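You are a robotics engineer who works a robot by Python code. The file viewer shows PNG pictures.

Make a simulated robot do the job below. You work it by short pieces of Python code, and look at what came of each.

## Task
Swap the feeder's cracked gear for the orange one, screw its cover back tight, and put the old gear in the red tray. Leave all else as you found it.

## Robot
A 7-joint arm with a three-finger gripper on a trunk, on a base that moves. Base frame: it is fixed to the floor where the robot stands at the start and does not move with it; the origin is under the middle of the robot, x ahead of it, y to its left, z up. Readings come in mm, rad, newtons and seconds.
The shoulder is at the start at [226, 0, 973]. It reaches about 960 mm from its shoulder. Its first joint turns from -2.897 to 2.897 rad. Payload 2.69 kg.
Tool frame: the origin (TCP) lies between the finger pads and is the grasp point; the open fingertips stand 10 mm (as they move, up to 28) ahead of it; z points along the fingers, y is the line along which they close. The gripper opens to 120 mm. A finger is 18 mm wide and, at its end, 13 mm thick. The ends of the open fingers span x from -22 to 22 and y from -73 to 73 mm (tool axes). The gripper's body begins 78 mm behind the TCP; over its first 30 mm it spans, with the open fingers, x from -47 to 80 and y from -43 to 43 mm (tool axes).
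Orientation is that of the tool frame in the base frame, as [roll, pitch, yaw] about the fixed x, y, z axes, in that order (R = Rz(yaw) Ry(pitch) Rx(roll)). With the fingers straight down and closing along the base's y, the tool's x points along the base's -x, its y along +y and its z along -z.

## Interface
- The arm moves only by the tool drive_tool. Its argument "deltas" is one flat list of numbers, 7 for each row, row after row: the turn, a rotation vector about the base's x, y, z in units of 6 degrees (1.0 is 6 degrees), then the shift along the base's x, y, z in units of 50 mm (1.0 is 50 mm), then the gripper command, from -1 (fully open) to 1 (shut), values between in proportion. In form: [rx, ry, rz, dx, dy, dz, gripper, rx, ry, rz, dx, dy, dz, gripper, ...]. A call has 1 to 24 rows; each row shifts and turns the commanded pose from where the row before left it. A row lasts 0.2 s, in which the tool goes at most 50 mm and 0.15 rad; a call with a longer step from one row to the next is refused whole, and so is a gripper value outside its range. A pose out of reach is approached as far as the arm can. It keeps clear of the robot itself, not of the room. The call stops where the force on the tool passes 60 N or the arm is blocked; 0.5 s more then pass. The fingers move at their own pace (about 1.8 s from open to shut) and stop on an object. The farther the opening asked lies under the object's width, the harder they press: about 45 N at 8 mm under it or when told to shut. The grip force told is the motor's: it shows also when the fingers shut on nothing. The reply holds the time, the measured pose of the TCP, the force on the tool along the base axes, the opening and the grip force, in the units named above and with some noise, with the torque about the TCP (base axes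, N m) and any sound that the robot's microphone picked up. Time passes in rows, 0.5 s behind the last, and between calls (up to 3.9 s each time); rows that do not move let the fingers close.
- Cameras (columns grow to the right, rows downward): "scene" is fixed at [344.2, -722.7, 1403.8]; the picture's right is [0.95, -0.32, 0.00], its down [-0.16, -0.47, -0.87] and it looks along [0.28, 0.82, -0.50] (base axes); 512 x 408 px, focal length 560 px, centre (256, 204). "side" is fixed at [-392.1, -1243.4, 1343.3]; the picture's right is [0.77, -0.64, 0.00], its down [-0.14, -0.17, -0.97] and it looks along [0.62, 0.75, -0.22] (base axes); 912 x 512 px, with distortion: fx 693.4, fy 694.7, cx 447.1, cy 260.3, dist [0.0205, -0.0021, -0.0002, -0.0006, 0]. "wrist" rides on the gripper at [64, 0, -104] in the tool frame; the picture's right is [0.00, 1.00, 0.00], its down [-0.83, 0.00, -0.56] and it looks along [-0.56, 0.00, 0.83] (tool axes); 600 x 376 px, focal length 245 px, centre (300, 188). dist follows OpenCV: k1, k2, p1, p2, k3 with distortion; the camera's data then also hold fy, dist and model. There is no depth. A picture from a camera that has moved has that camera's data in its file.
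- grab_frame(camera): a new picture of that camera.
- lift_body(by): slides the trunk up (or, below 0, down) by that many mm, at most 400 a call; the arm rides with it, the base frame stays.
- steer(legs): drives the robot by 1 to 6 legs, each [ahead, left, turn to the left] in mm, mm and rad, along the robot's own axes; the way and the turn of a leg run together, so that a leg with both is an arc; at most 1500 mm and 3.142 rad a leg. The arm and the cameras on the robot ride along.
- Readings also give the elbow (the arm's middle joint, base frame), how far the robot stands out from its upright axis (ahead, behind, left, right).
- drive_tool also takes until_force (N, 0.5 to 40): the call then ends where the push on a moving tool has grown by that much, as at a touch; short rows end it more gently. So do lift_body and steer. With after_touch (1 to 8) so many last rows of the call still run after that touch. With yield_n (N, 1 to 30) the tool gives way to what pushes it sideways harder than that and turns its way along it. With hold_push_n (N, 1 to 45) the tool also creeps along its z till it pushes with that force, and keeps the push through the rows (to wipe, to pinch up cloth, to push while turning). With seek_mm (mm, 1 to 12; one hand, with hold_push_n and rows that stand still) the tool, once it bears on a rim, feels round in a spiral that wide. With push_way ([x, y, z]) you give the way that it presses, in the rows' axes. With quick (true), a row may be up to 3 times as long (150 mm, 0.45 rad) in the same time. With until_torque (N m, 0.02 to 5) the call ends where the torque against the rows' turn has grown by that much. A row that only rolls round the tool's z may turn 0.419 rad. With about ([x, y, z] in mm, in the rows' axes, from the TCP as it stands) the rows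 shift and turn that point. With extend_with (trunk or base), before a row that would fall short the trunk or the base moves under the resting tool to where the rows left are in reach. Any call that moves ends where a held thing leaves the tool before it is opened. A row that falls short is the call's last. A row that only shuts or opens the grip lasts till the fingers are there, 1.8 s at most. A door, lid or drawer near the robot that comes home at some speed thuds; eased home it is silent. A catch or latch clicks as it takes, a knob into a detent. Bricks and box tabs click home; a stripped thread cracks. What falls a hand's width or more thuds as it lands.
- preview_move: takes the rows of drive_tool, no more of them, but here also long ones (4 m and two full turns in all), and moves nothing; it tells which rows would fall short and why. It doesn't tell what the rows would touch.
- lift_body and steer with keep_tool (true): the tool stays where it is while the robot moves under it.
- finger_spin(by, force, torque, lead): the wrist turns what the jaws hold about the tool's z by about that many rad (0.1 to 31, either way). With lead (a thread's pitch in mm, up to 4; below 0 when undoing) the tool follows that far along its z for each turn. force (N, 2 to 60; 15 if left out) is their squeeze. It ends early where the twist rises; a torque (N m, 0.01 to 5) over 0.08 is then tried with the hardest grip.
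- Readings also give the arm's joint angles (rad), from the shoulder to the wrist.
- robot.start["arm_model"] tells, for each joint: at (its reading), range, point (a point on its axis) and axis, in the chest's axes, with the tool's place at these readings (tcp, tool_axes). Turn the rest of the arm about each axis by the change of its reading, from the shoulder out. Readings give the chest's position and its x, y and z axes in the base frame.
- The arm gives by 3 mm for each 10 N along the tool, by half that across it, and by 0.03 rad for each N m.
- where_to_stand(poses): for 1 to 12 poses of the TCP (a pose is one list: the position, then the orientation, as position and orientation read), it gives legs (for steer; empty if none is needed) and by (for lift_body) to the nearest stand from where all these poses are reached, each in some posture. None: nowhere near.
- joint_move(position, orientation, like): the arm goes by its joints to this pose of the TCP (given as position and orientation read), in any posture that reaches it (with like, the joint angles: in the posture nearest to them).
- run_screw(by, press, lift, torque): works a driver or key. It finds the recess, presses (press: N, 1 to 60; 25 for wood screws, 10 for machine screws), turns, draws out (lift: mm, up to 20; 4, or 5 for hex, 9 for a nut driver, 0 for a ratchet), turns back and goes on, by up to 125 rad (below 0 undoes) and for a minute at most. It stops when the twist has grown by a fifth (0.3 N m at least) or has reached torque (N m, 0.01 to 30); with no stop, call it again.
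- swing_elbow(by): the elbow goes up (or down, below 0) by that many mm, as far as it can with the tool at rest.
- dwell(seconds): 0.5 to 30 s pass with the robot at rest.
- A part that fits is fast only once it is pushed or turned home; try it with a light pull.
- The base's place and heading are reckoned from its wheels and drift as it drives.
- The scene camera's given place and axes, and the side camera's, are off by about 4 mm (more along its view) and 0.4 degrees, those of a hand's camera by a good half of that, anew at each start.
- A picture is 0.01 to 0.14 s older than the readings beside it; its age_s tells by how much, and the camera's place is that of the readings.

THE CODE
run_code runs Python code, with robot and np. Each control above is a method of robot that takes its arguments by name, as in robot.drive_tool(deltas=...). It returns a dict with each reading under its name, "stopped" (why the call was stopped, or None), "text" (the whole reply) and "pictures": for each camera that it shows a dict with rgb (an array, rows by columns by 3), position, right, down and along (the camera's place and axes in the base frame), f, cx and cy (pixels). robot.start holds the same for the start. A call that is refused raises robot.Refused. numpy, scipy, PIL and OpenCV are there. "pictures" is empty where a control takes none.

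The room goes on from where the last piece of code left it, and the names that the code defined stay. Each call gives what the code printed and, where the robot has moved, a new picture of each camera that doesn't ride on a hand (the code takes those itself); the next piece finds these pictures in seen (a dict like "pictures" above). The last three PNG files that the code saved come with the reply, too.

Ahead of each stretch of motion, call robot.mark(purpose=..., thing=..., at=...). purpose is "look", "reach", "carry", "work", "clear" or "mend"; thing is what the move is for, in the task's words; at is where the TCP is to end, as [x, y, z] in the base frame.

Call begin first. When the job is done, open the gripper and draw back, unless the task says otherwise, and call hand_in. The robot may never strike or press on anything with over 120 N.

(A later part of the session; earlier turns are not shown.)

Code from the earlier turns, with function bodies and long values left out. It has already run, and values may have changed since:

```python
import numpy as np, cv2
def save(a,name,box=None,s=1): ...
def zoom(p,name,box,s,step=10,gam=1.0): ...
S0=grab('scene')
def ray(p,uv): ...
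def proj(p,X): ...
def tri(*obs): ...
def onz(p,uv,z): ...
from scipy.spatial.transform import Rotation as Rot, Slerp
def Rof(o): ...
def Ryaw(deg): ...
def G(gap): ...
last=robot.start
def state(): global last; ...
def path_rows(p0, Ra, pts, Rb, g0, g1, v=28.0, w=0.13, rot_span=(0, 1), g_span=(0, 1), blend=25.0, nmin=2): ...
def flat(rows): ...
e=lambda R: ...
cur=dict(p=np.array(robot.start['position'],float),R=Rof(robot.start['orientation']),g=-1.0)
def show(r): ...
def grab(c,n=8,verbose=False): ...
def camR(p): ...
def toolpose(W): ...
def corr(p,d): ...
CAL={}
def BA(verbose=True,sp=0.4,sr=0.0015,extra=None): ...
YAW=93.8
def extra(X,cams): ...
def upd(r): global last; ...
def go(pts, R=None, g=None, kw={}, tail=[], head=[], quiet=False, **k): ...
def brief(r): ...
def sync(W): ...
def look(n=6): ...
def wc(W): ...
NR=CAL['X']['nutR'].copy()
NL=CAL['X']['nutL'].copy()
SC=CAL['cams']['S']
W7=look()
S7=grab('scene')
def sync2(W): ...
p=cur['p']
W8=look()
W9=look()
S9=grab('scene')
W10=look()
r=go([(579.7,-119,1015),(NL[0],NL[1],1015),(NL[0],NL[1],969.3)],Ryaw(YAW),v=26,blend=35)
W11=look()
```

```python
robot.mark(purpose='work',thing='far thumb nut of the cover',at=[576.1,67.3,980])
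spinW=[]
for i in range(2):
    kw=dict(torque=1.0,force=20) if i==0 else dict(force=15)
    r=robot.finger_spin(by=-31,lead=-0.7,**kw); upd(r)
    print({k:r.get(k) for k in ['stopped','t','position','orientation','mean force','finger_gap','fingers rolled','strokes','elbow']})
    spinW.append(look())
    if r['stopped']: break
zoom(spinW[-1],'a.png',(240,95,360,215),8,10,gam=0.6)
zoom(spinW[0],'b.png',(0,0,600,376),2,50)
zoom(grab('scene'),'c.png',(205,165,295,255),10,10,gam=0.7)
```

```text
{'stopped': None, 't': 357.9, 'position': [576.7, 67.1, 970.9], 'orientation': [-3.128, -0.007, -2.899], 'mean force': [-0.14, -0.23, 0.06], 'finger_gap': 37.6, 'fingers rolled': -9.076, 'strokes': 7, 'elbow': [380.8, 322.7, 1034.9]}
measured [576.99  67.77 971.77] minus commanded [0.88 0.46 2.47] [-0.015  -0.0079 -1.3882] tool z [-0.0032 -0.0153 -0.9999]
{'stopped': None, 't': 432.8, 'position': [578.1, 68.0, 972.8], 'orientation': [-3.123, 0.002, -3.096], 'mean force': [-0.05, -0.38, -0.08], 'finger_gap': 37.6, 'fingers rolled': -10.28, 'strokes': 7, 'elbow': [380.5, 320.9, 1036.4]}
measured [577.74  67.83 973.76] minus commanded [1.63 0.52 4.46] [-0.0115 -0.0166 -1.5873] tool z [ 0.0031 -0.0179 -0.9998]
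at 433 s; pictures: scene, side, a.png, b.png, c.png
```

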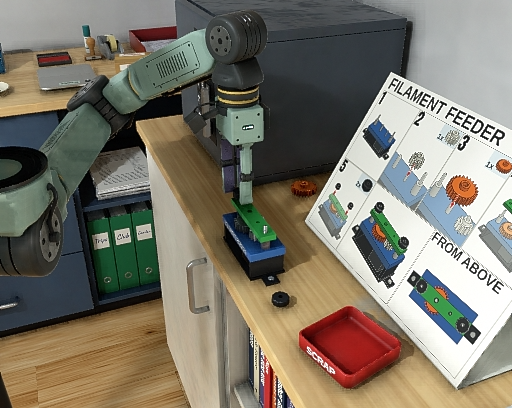

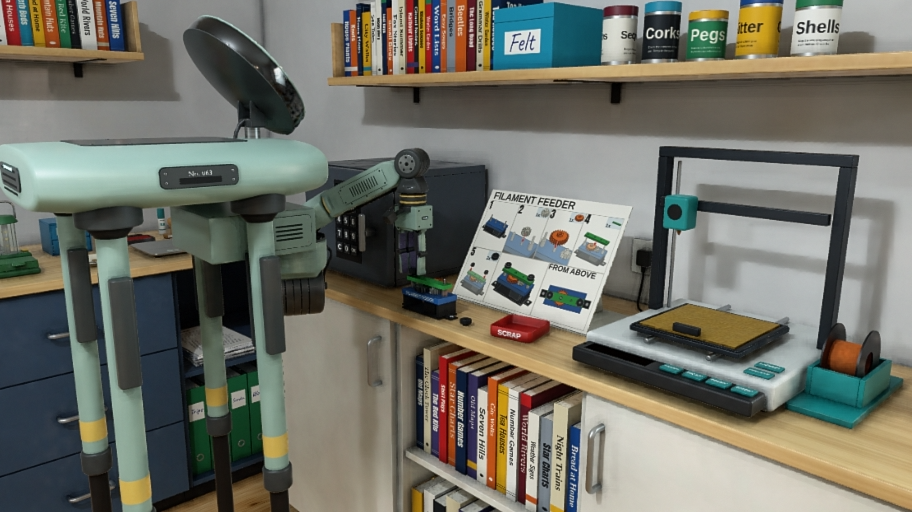

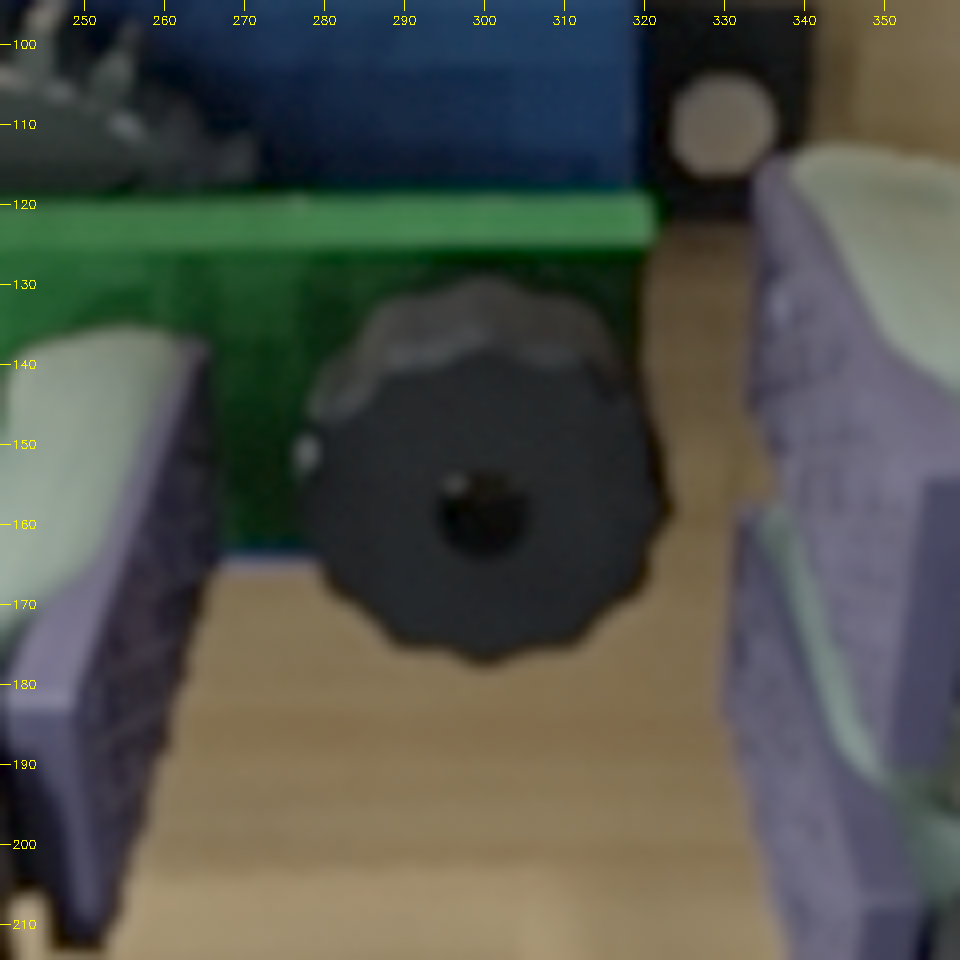

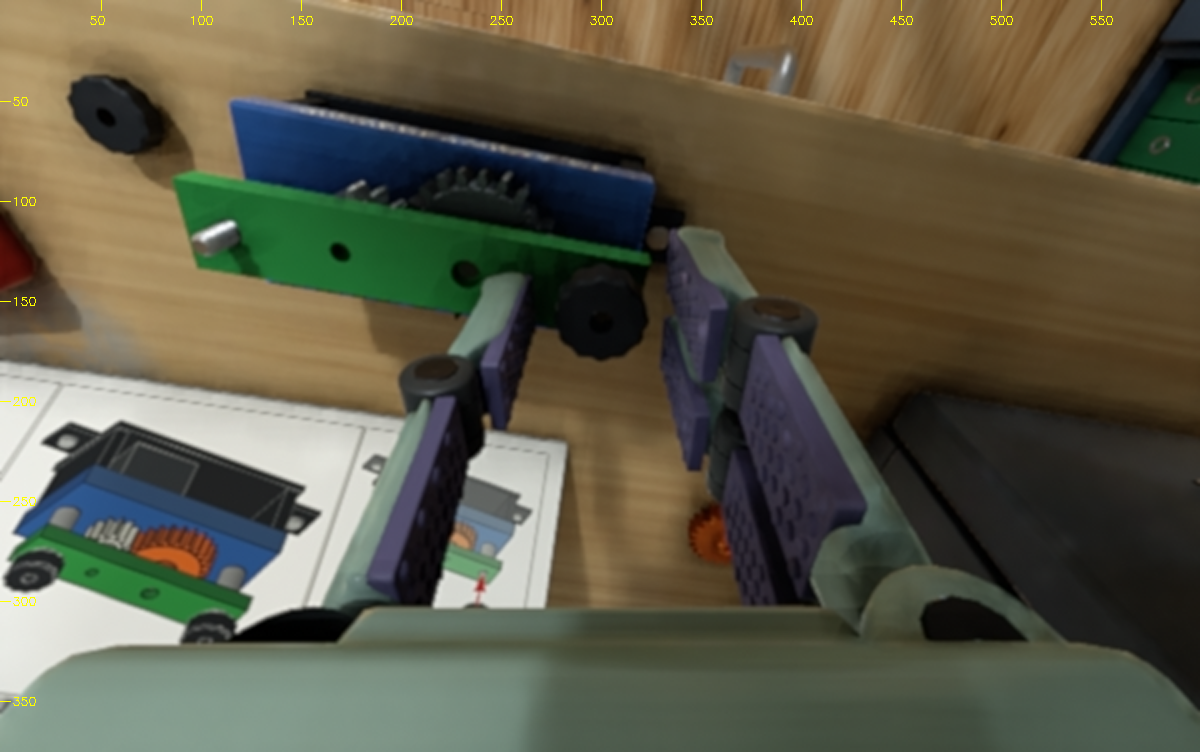

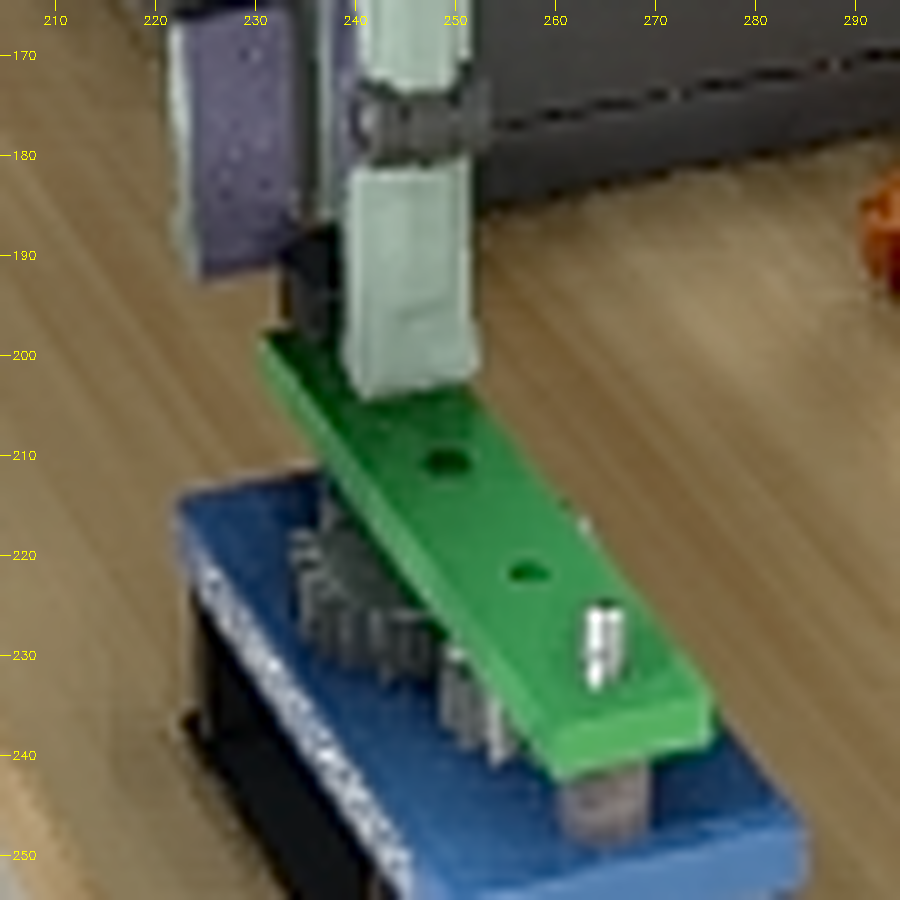

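```python
for i in range(3):
    r=robot.finger_spin(by=-31,lead=-0.7,force=15); upd(r)
    print({k:r.get(k) for k in ['stopped','t','position','orientation','mean force','finger_gap','fingers rolled','strokes','elbow']})
    spinW.append(look())
    if r['stopped'] or abs(toolpose(spinW[-1])[1][:2,2]).max()>0.03: break
zoom(spinW[-1],'a.png',(240,95,360,215),8,10,gam=0.6)
zoom(spinW[-1],'b.png',(0,0,600,376),2,50)
zoom(grab('scene'),'c.png',(205,165,295,255),10,10,gam=0.7)
```

```text
{'stopped': 'it has come off its thread and is still held', 't': 483.7, 'position': [576.2, 67.7, 979.0], 'orientation': [-3.126, -0.017, -1.688], 'mean force': None, 'finger_gap': 25.4, 'fingers rolled': -6.632, 'strokes': 6, 'elbow': [335.2, 318.5, 1105.8]}
measured [577.14  66.94 980.95] minus commanded [ 1.03 -0.37 11.65] [-0.0188 -0.0128 -0.1772] tool z [ 0.0111 -0.0198 -0.9997]
at 484 s; pictures: scene, side, a.png, b.png, c.png
```

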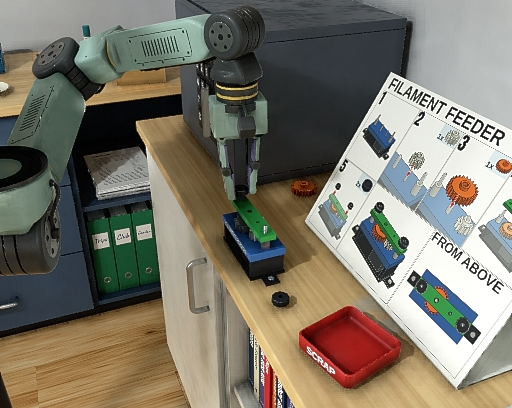

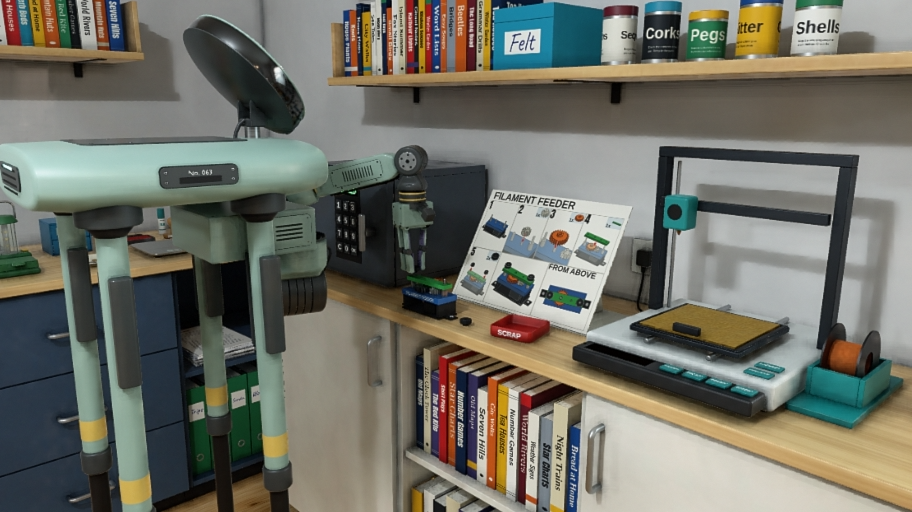

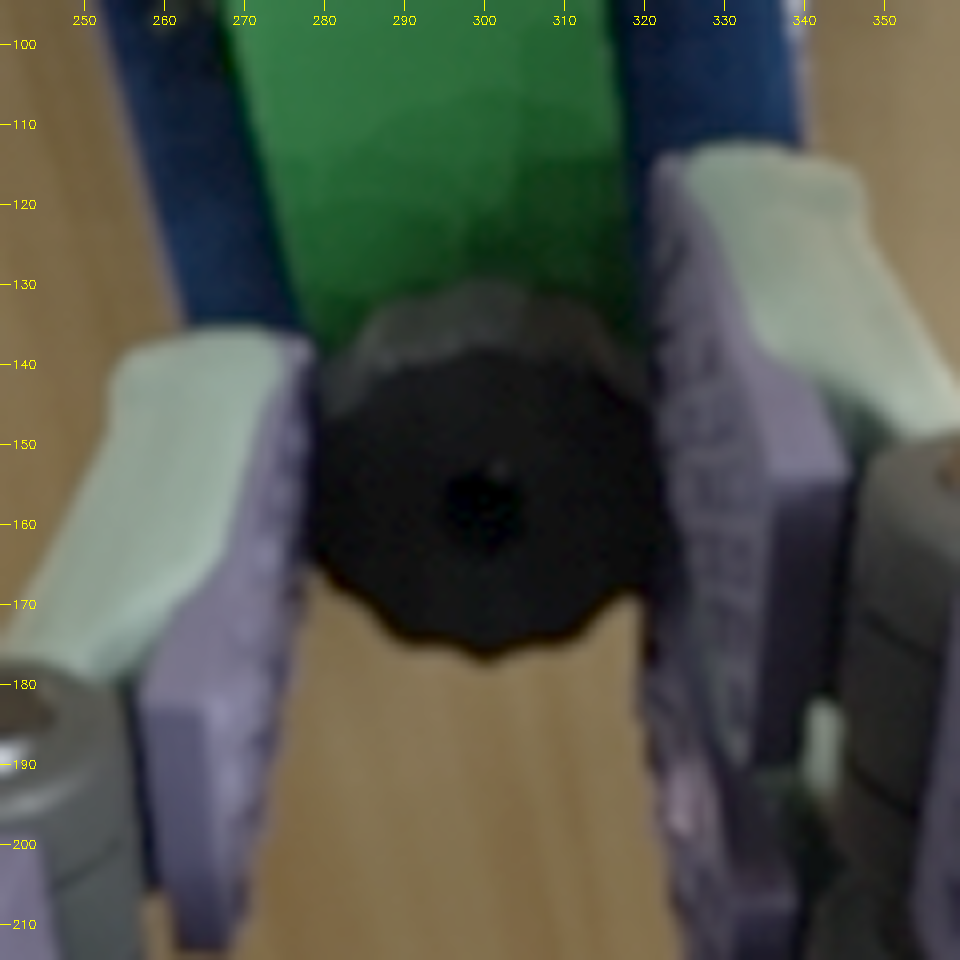

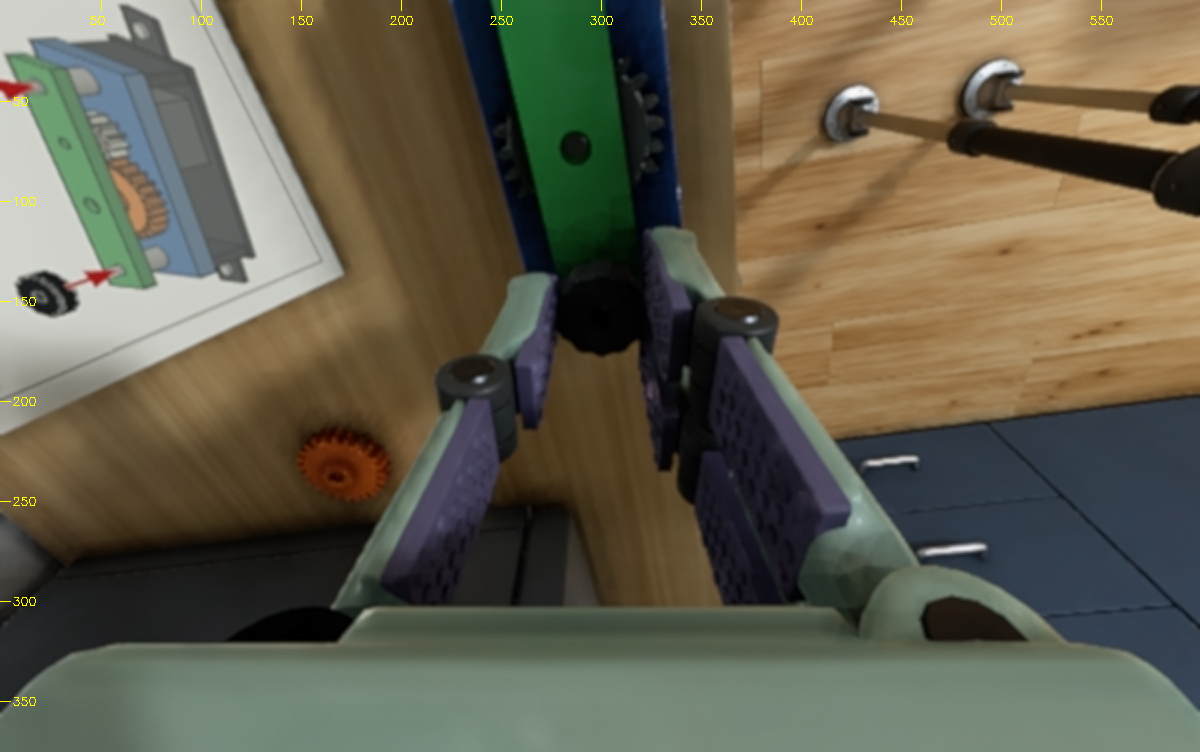

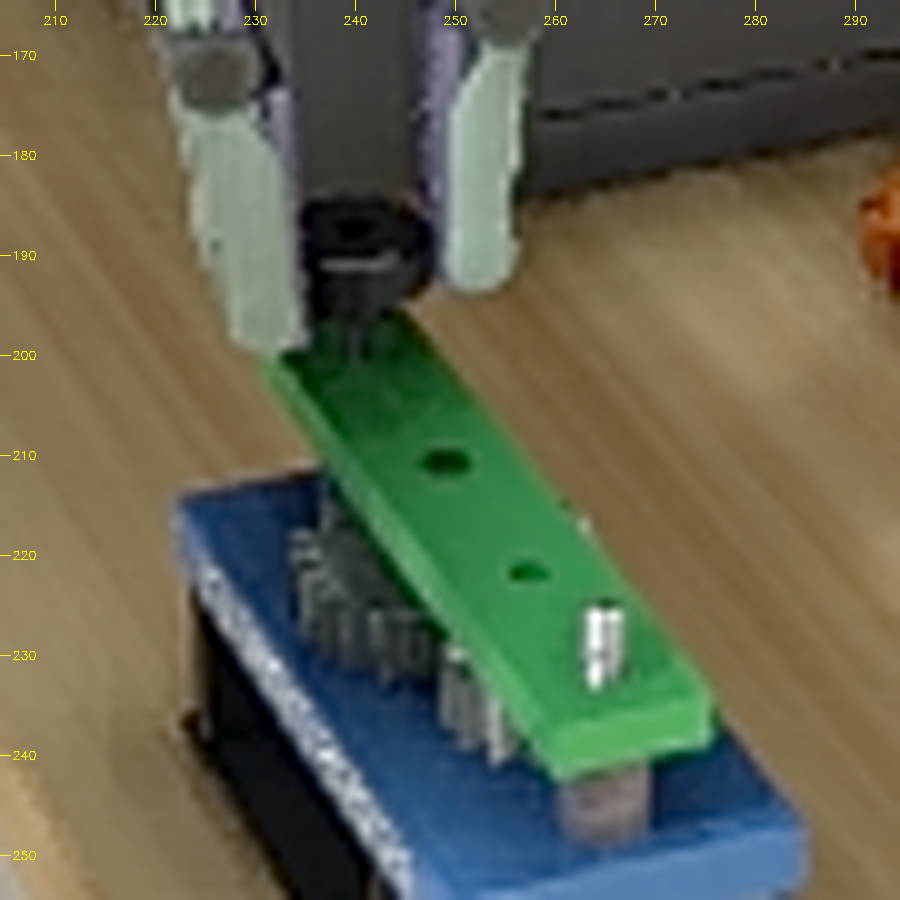

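```python
W12=spinW[-1]; WA=spinW[0]
zoom(W11,'a.png',(95,185,175,250),13,5,gam=0.7)
zoom(W12,'b.png',(135,200,215,265),13,5,gam=0.7)
DC=CAL['cams']['D']; SC=CAL['cams']['S']
ZT=860.5
print('safe bottom',onz(wc(W11),(257,253),ZT),onz(wc(W11),(100,251),ZT),onz(wc(W12),(283,253),ZT),onz(wc(WA),(460,196),ZT),onz(SC,(234,186),ZT),onz(SC,(325,173),ZT))
print('poster corner',onz(wc(W11),(153,117.5),ZT),onz(wc(W12),(171.5,136.5),ZT))
print('safe top corner',tri((SC,(244,37)),(DC,(396,177))), tri((SC,(409,21)),(DC,(484,165))))
Ssafe=S0.copy(); zoom(grab('side'),'c.png',(300,140,500,300),6,10,gam=0.6)
```

```text
safe bottom [619.1 250.7 860.5] [818.  260.4 860.5] [621.3 250.3 860.5] [621.8 253.2 860.5] [619.6 256.9 860.5] [821.2 251.2 860.5]
poster corner [705.1  81.2 860.5] [705.2  79.1 860.5]
safe top corner (array([ 638.1,  226.6, 1163.3]), [[1.1, 2.7], [-0.8, -1.7]]) (array([ 991.7,  272.7, 1164.6]), [[-1.0, -1.8], [0.8, 1.1]])
at 484 s; pictures: a.png, b.png, c.png
```

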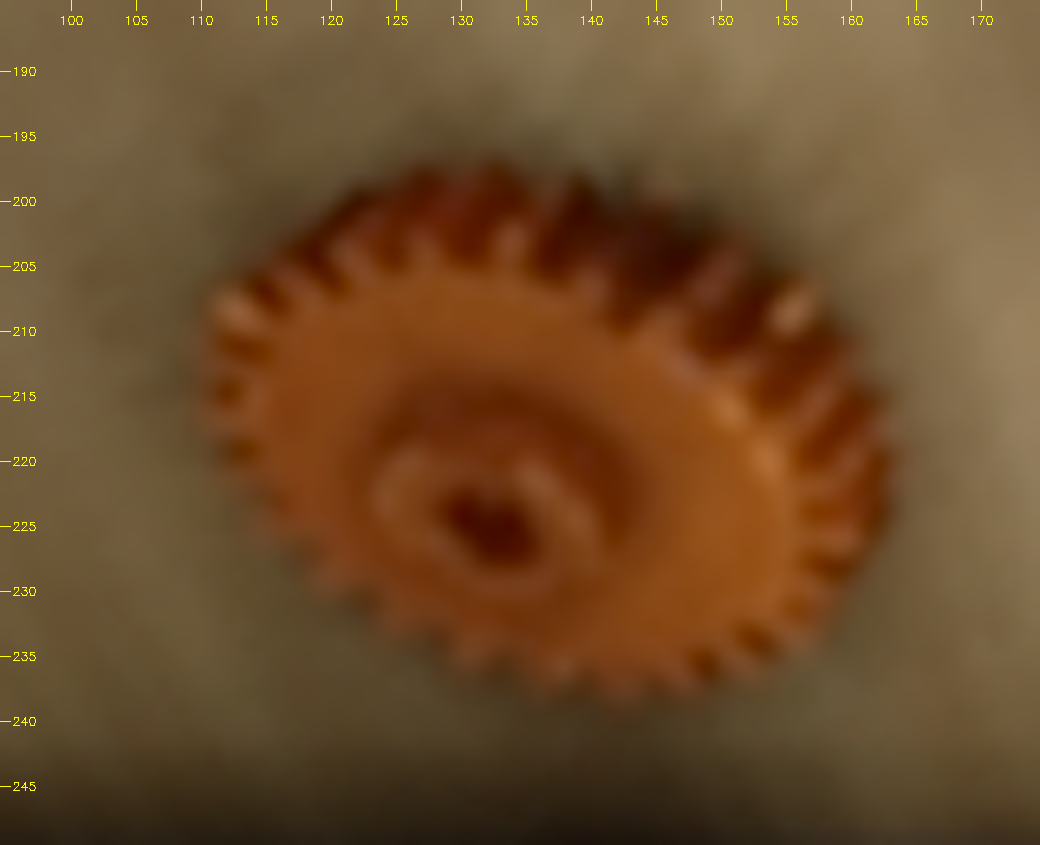

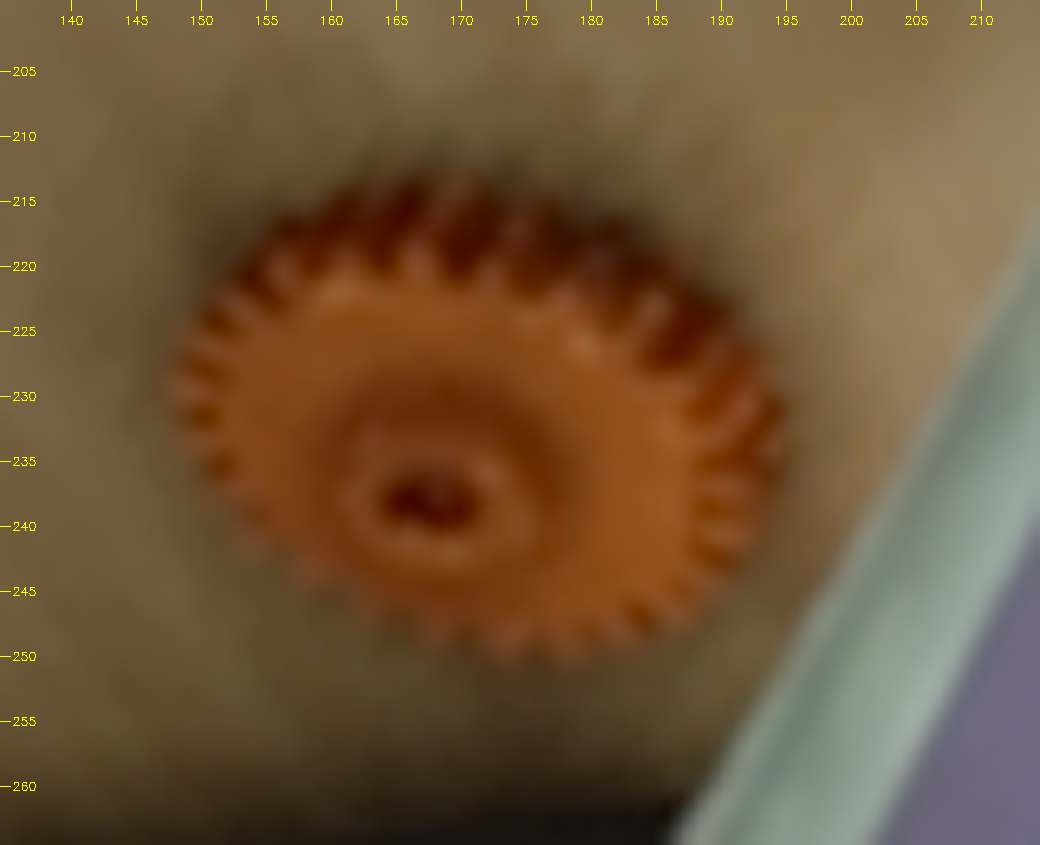

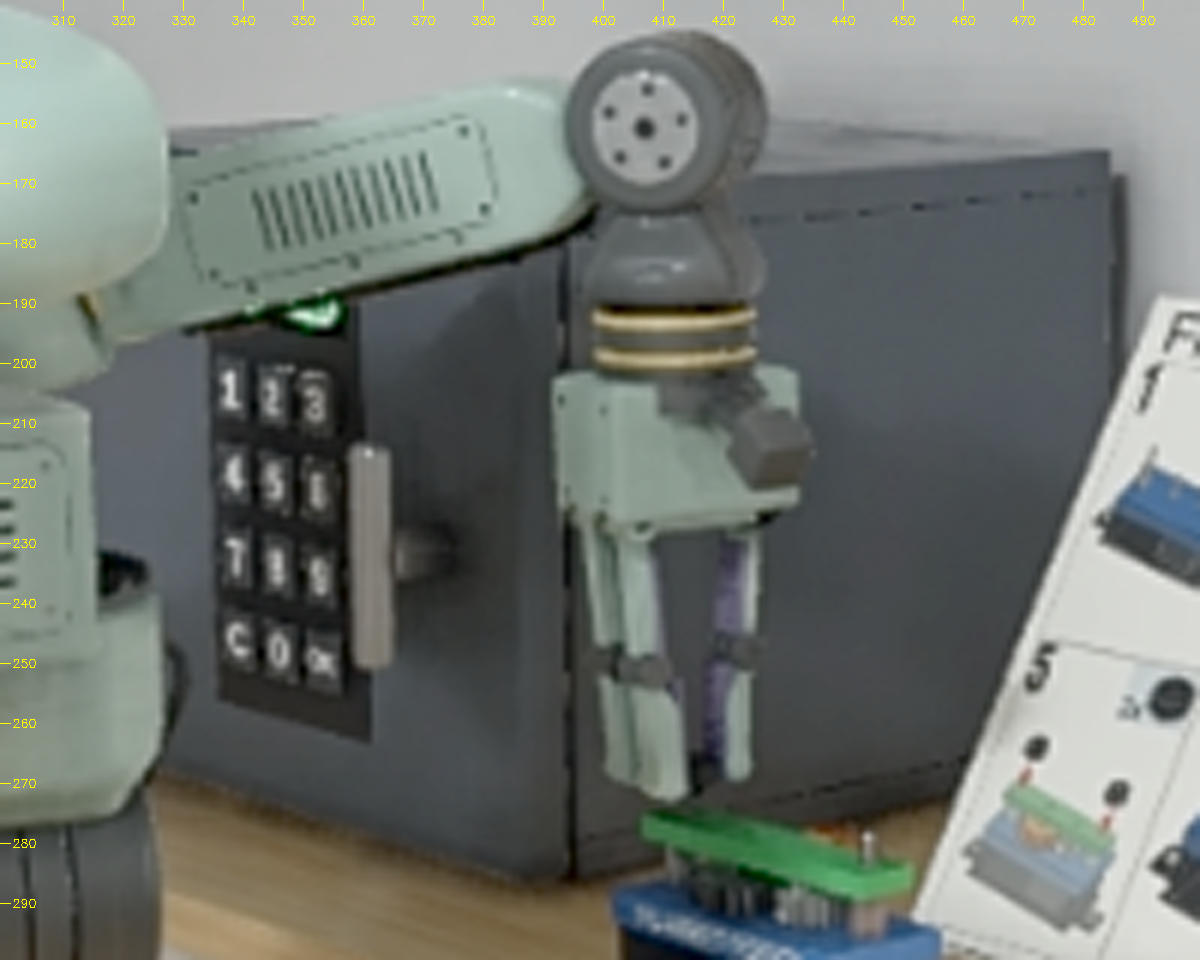

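```python
sync2(W12); cur['g']=1.0
robot.mark(purpose='carry',thing='far thumb nut',at=[572,138,894])
p=cur['p']
r=go([(p[0],p[1],1006),(572,138,1000),(572,138,902)],Ryaw(YAW),v=24,blend=20,rot_span=(0.1,0.7))
W13=look()
r=go([(572,138,886)],v=4,kw=dict(until_force=3))
W14=look(); S14=grab('scene')
zoom(W14,'a.png',(240,95,360,215),8,10,gam=0.6)
zoom(W13,'c.png',(0,0,600,376),2,50)
```

```text
t: 486.2
position: [574.9, 139.5, 902.8]
orientation: [3.141, -0.001, -1.503]
contact_force: [1.0, -0.4, -0.1]
wrist_torque: [0.01, -0.01, 0.01]
finger_gap: 25.4
grasp_force: 45.1
joint angles: [-1.51, 1.834, 1.239, 2.136, 1.168, 1.696, 0.805]
elbow: [279.7, 341.7, 1074.5]
measured [573.75 138.6  902.52] minus commanded [1.75 0.6  0.52] [-0.0012 -0.0001  0.0081] tool z [ 1.0e-04 -1.2e-03 -1.0e+00]
t: 487.7
position: [571.7, 137.2, 892.9]
orientation: [3.141, 0.001, -1.503]
contact_force: [-0.1, 0.2, 0.6]
wrist_torque: [-0.02, 0.01, 0.03]
finger_gap: 25.4
grasp_force: 44.7
joint angles: [-1.513, 1.824, 1.253, 2.155, 1.183, 1.684, 0.798]
elbow: [280.1, 343.2, 1075.5]
stopped in row 5: the force on the tool changed by as much as was asked; the commanded pose now lies on the row's line, as far along as the tool got
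measured [571.8  138.82 894.66] minus commanded [0.1  1.62 1.76] [-0.0002  0.0005  0.0038] tool z [-1.2e-03  8.0e-04 -1.0e+00]
at 488 s; pictures: scene, side, a.png, c.png
```

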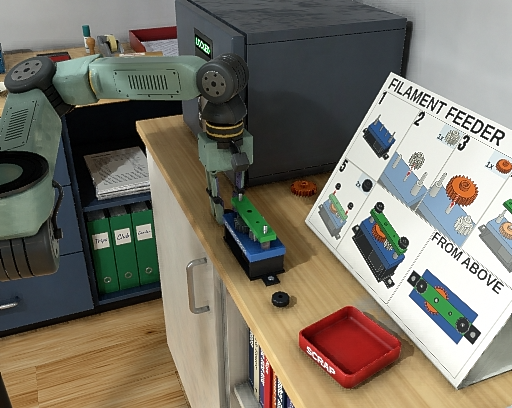

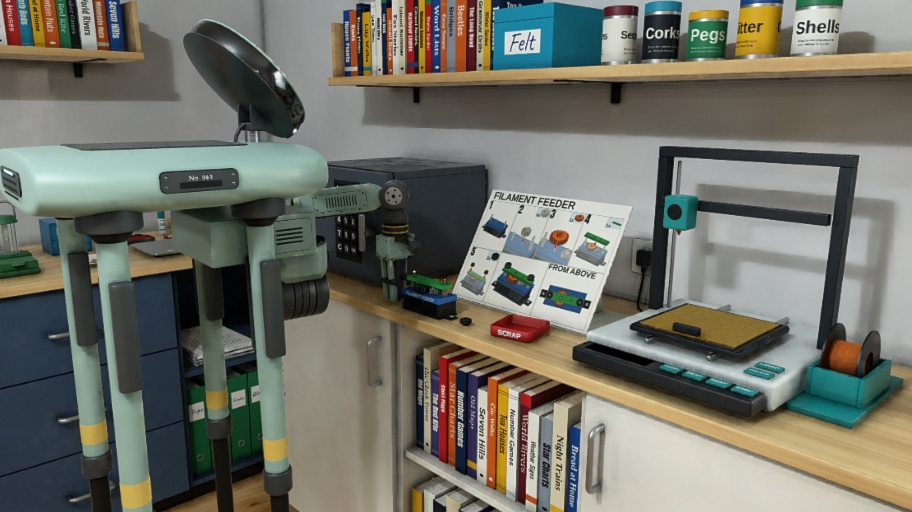

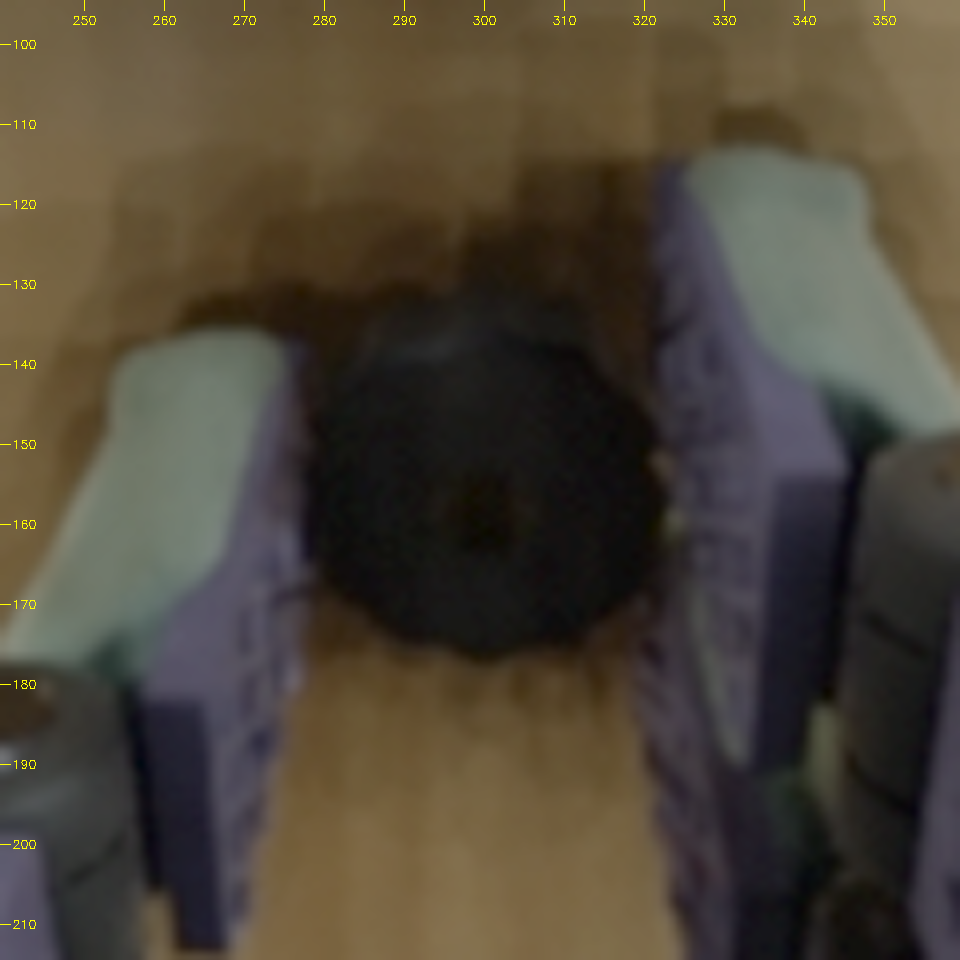

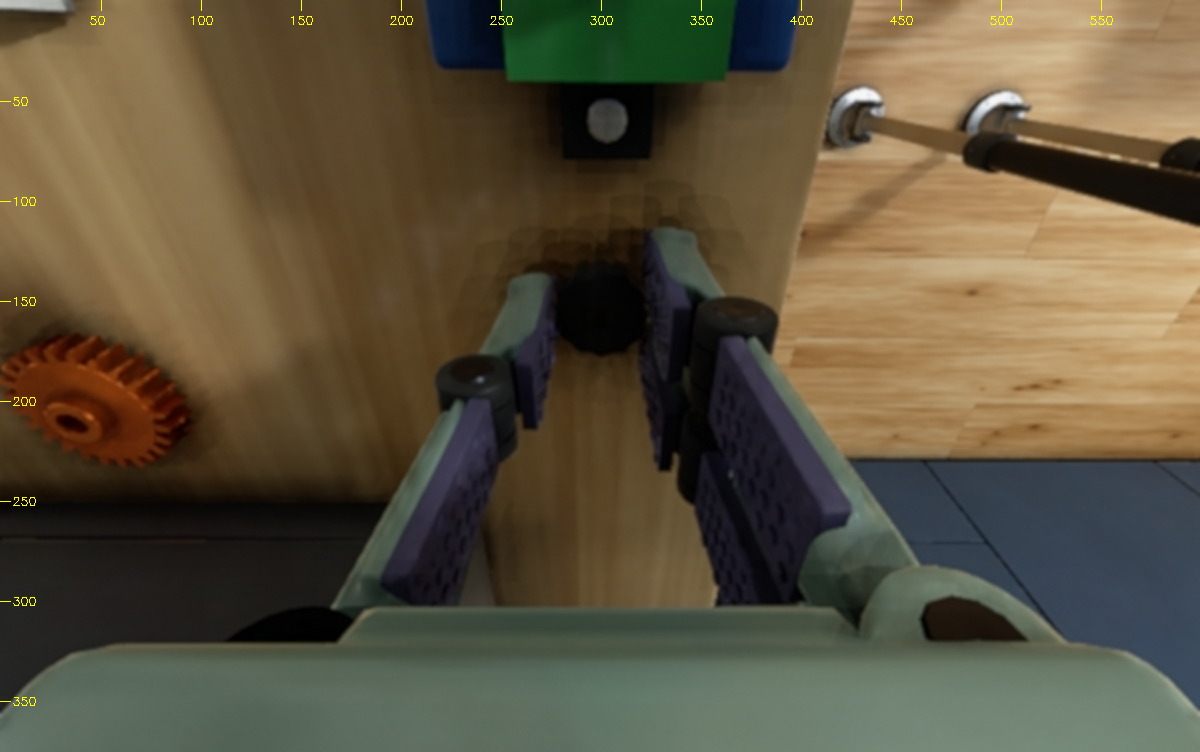

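```python
def zfit(cam,xy,uv):
    zs=np.arange(850,970,0.05); e=[np.linalg.norm(proj(cam,[xy[0],xy[1],z])-uv) for z in zs]; i=int(np.argmin(e)); return round(zs[i],2),round(e[i],2)
X=CAL['X']; C=CAL['cams']
mid=(X['grnA']+X['grnB'])/2
print('cover top/bottom',zfit(C['W2'],mid,(300.1,127.4)),zfit(C['W2'],mid,(300.2,120.9)))
print('scene',zfit(C['S'],X['grnA'],(259.8,237.3)),zfit(C['S'],X['grnA'],(259.8,242.4)))
print('gear hub top',tri((wc(W11),(132.2,225)),(wc(W13),(34.5,210.7)),(wc(W12),(167.7,238.2)),(SC,(303.6,182.7))))
zoom(W13,'a.png',(0,155,110,245),10,5,gam=0.7)
zoom(WA,'b.png',(80,70,290,165),6,10,gam=0.6)
```

```text
cover top/bottom (np.float64(938.6), np.float64(0.04)) (np.float64(927.65), np.float64(0.07))
scene (np.float64(938.3), np.float64(0.03)) (np.float64(929.05), np.float64(0.03))
gear hub top (array([747. , 192.9, 879.1]), [[-0.1, -0.8], [-0.2, 0.7], [0.5, 0.1], [0.1, -0.2]])
at 488 s; pictures: a.png, b.png
```

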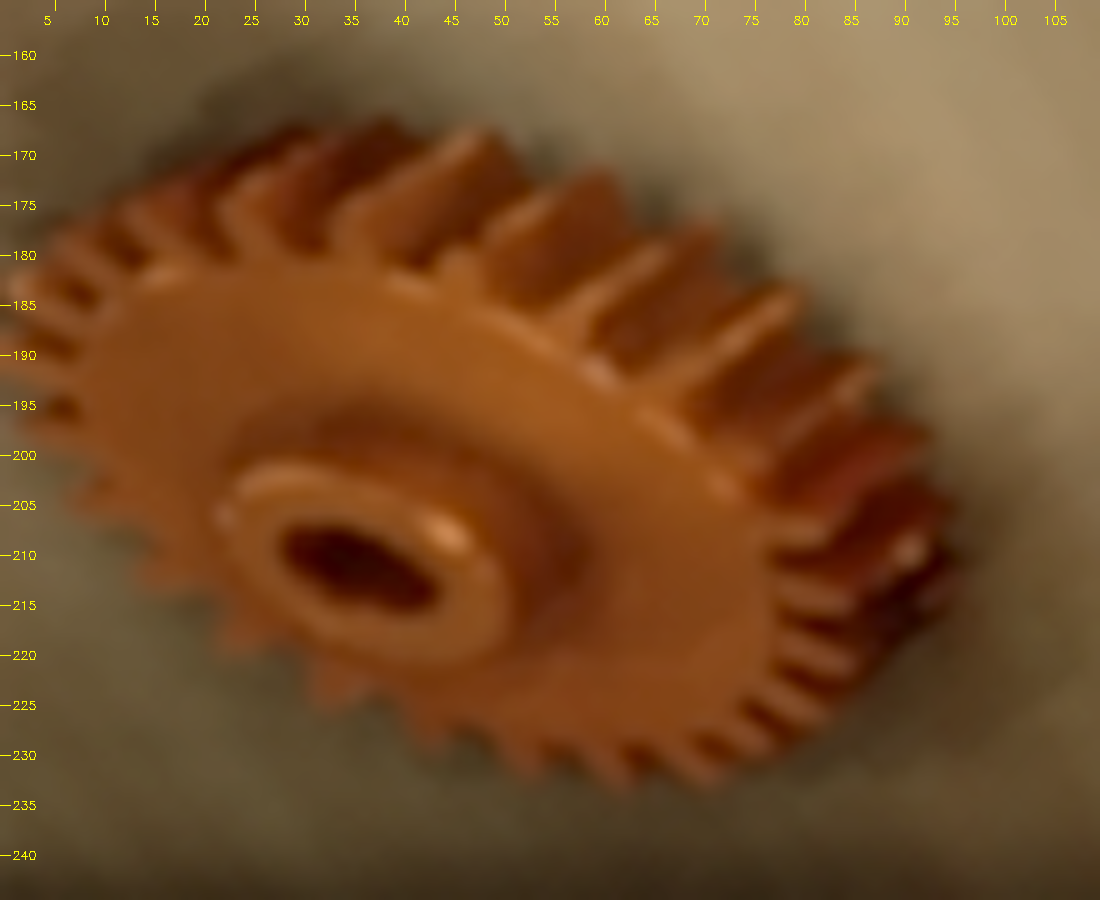

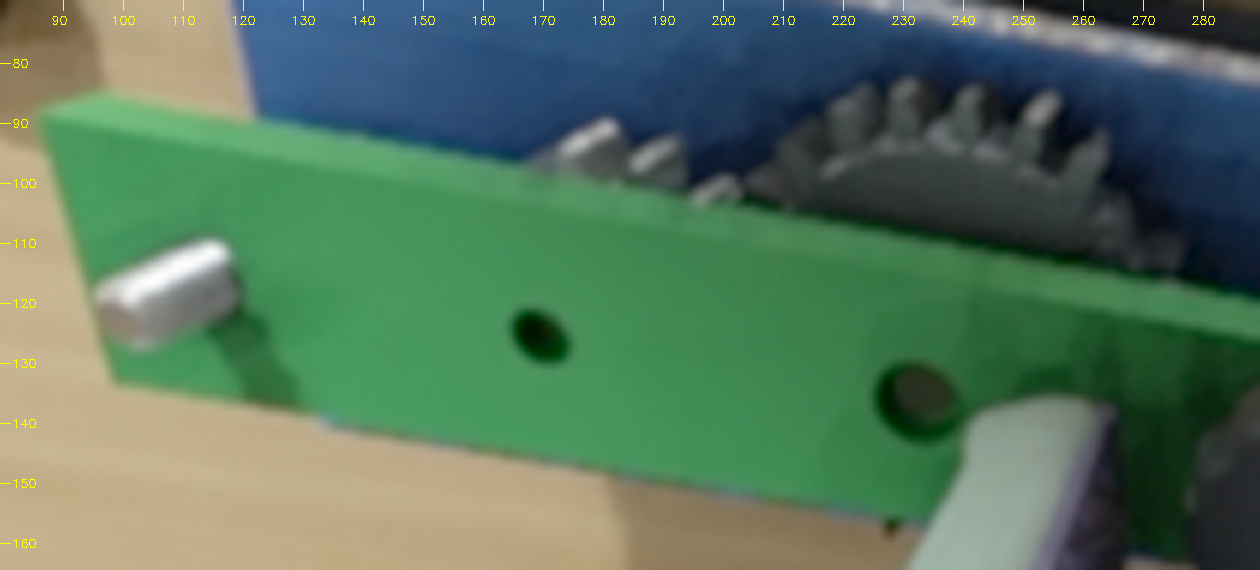

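```python
cur['p']=np.array([572.0,138.2,894.2]); cur['R']=Rot.from_rotvec([0,0.0005,0.004])*Ryaw(YAW)
NUT2=cur['p'].copy()
robot.mark(purpose='clear',thing='far thumb nut',at=[572,138,1000])
r=robot.drive_tool(deltas=[0,0,0,0,0,0,G(40)]); upd(r); cur['g']=G(40); print(r['t'],r['finger_gap'])
W15=look()
CM=(NR+NL)/2
robot.mark(purpose='reach',thing='feeder cover',at=[float(CM[0]),float(CM[1]),958.6])
r=go([(572,138.2,1008),(CM[0],CM[1],1004),(CM[0],CM[1],958.6)],Ryaw(YAW),v=24,blend=28)
W16=look(); S16=grab('scene')
zoom(W16,'a.png',(230,20,370,280),4.5,10,gam=0.7)
zoom(S16,'b.png',(210,175,300,265),10,10,gam=0.7)
zoom(W15,'c.png',(240,95,360,215),6,10,gam=0.5)
```

```text
488.5 39.7
measured [571.79 138.82 894.66] minus commanded [-0.21  0.62  0.46] [0.0008 0.0009 0.0011] tool z [-1.4e-03  8.0e-04 -1.0e+00]
t: 491.7
position: [581.1, 13.5, 959.0]
orientation: [3.141, 0.001, -1.503]
contact_force: [0.2, -0.8, -0.3]
wrist_torque: [0.02, 0.0, 0.01]
finger_gap: 39.7
grasp_force: 0.1
joint angles: [-1.234, 1.979, 1.145, 2.108, 1.0, 1.695, 0.503]
elbow: [366.1, 295.6, 1128.3]
measured [579.9   15.9  959.05] minus commanded [0.15 2.45 0.45] [0.0007 0.0018 0.0058] tool z [-1.8e-03  7.0e-04 -1.0e+00]
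at 492 s; pictures: scene, side, a.png, b.png, c.png
```

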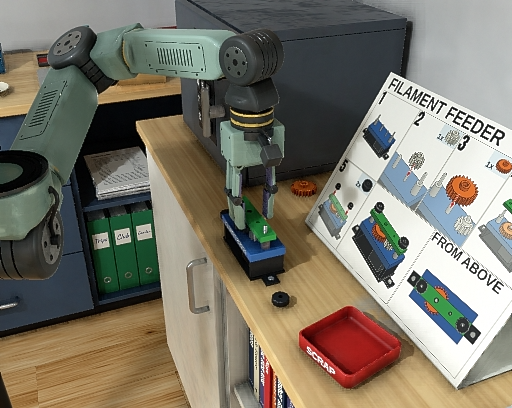

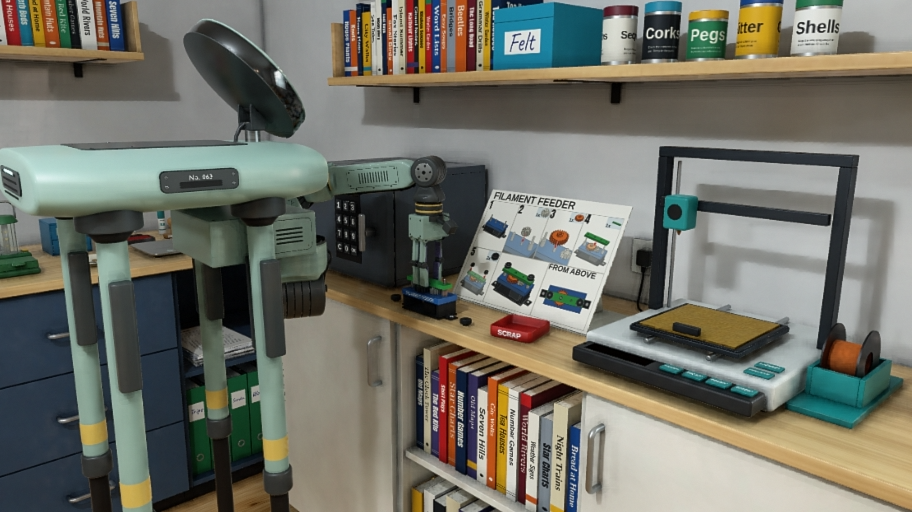

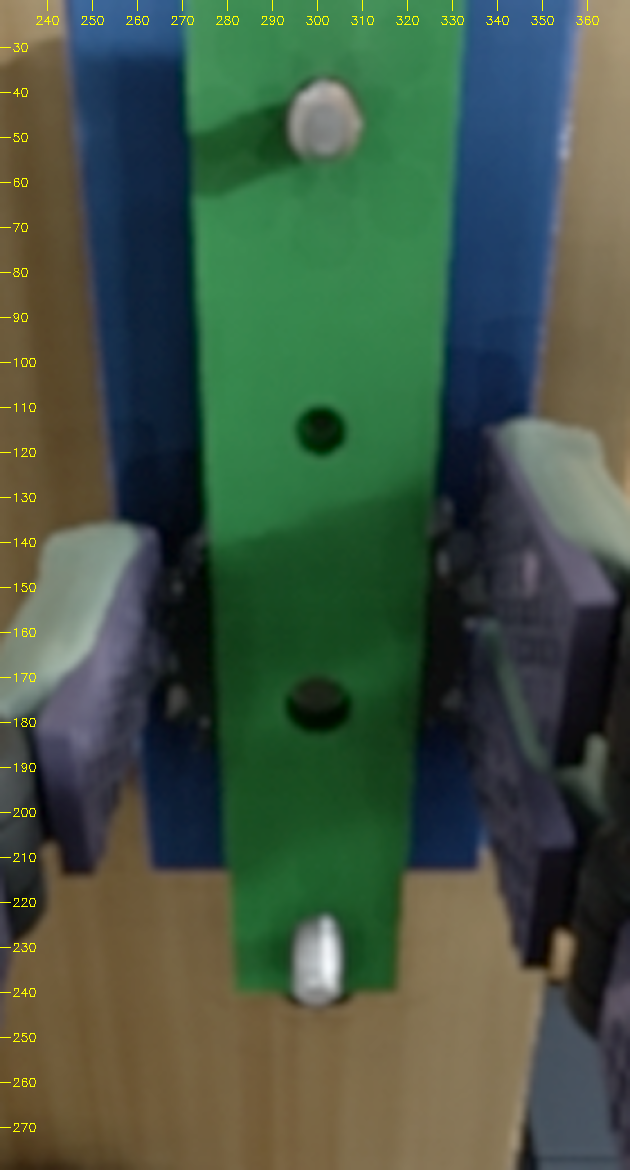

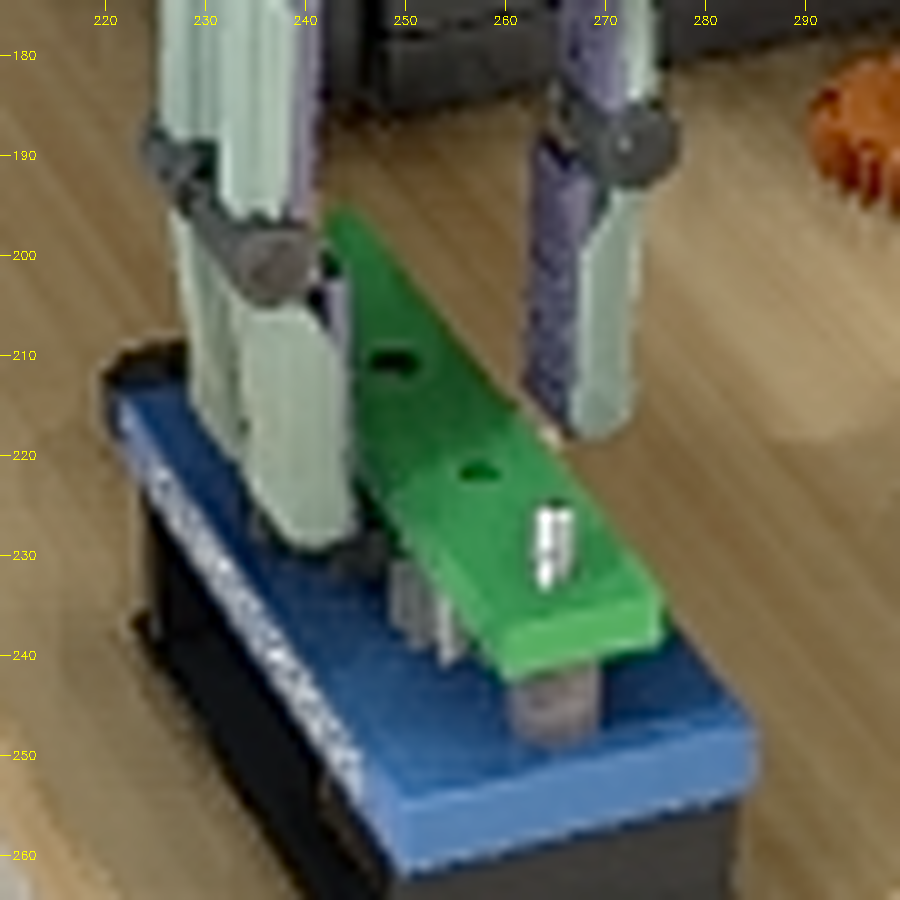

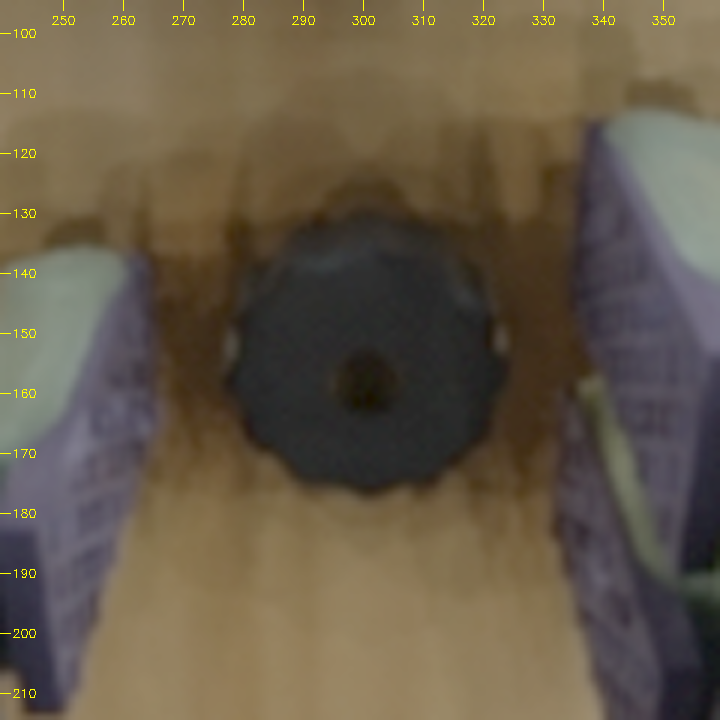

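```python
robot.mark(purpose='reach',thing='feeder cover',at=[float(CM[0]),float(CM[1]),958.6])
r=robot.drive_tool(deltas=[0,0,0,0,0,0,G(16)]); upd(r); cur['g']=G(16); brief(r)
W17=look(10); COV=cur['p'].copy()
robot.mark(purpose='carry',thing='feeder cover',at=[660,-80,891])
r=go([(CM[0],CM[1],990)],v=6,kw=dict(until_force=15))
W18=look(10); S18=grab('scene')
zoom(W17,'a.png',(230,0,370,280),4.2,10,gam=0.7)
zoom(W18,'b.png',(230,0,370,280),4.2,10,gam=0.7)
zoom(S18,'c.png',(210,165,300,265),10,10,gam=0.7)
```

```text
t: 492.7
position: [581.0, 13.4, 958.8]
orientation: [3.141, 0.0, -1.512]
contact_force: [-0.3, 0.0, 0.5]
mean force: [0.21, 0.2, -0.22]
wrist_torque: [-0.02, -0.01, -0.04]
finger_gap: 26.1
grasp_force: 39.0
joint angles: [-1.234, 1.976, 1.143, 2.108, 1.002, 1.696, 0.511]
elbow: [363.2, 294.3, 1129.0]
measured [580.6   14.94 958.29] minus commanded [ 0.85  1.49 -0.31] [-0.0002  0.0008 -0.0019] tool z [-8.e-04 -2.e-04 -1.e+00]
t: 494.6
position: [579.5, 13.0, 989.9]
orientation: [3.141, 0.0, -1.512]
contact_force: [0.1, -0.1, -1.1]
wrist_torque: [0.01, 0.01, 0.01]
finger_gap: 26.1
grasp_force: 42.6
joint angles: [-1.23, 2.007, 1.089, 2.053, 0.955, 1.747, 0.525]
elbow: [363.0, 294.2, 1140.9]
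measured [579.11  14.72 989.43] minus commanded [-0.63  1.27 -0.57] [ 0.0006 -0.0006 -0.0014] tool z [ 6.e-04  6.e-04 -1.e+00]
at 495 s; pictures: scene, side, a.png, b.png, c.png
```

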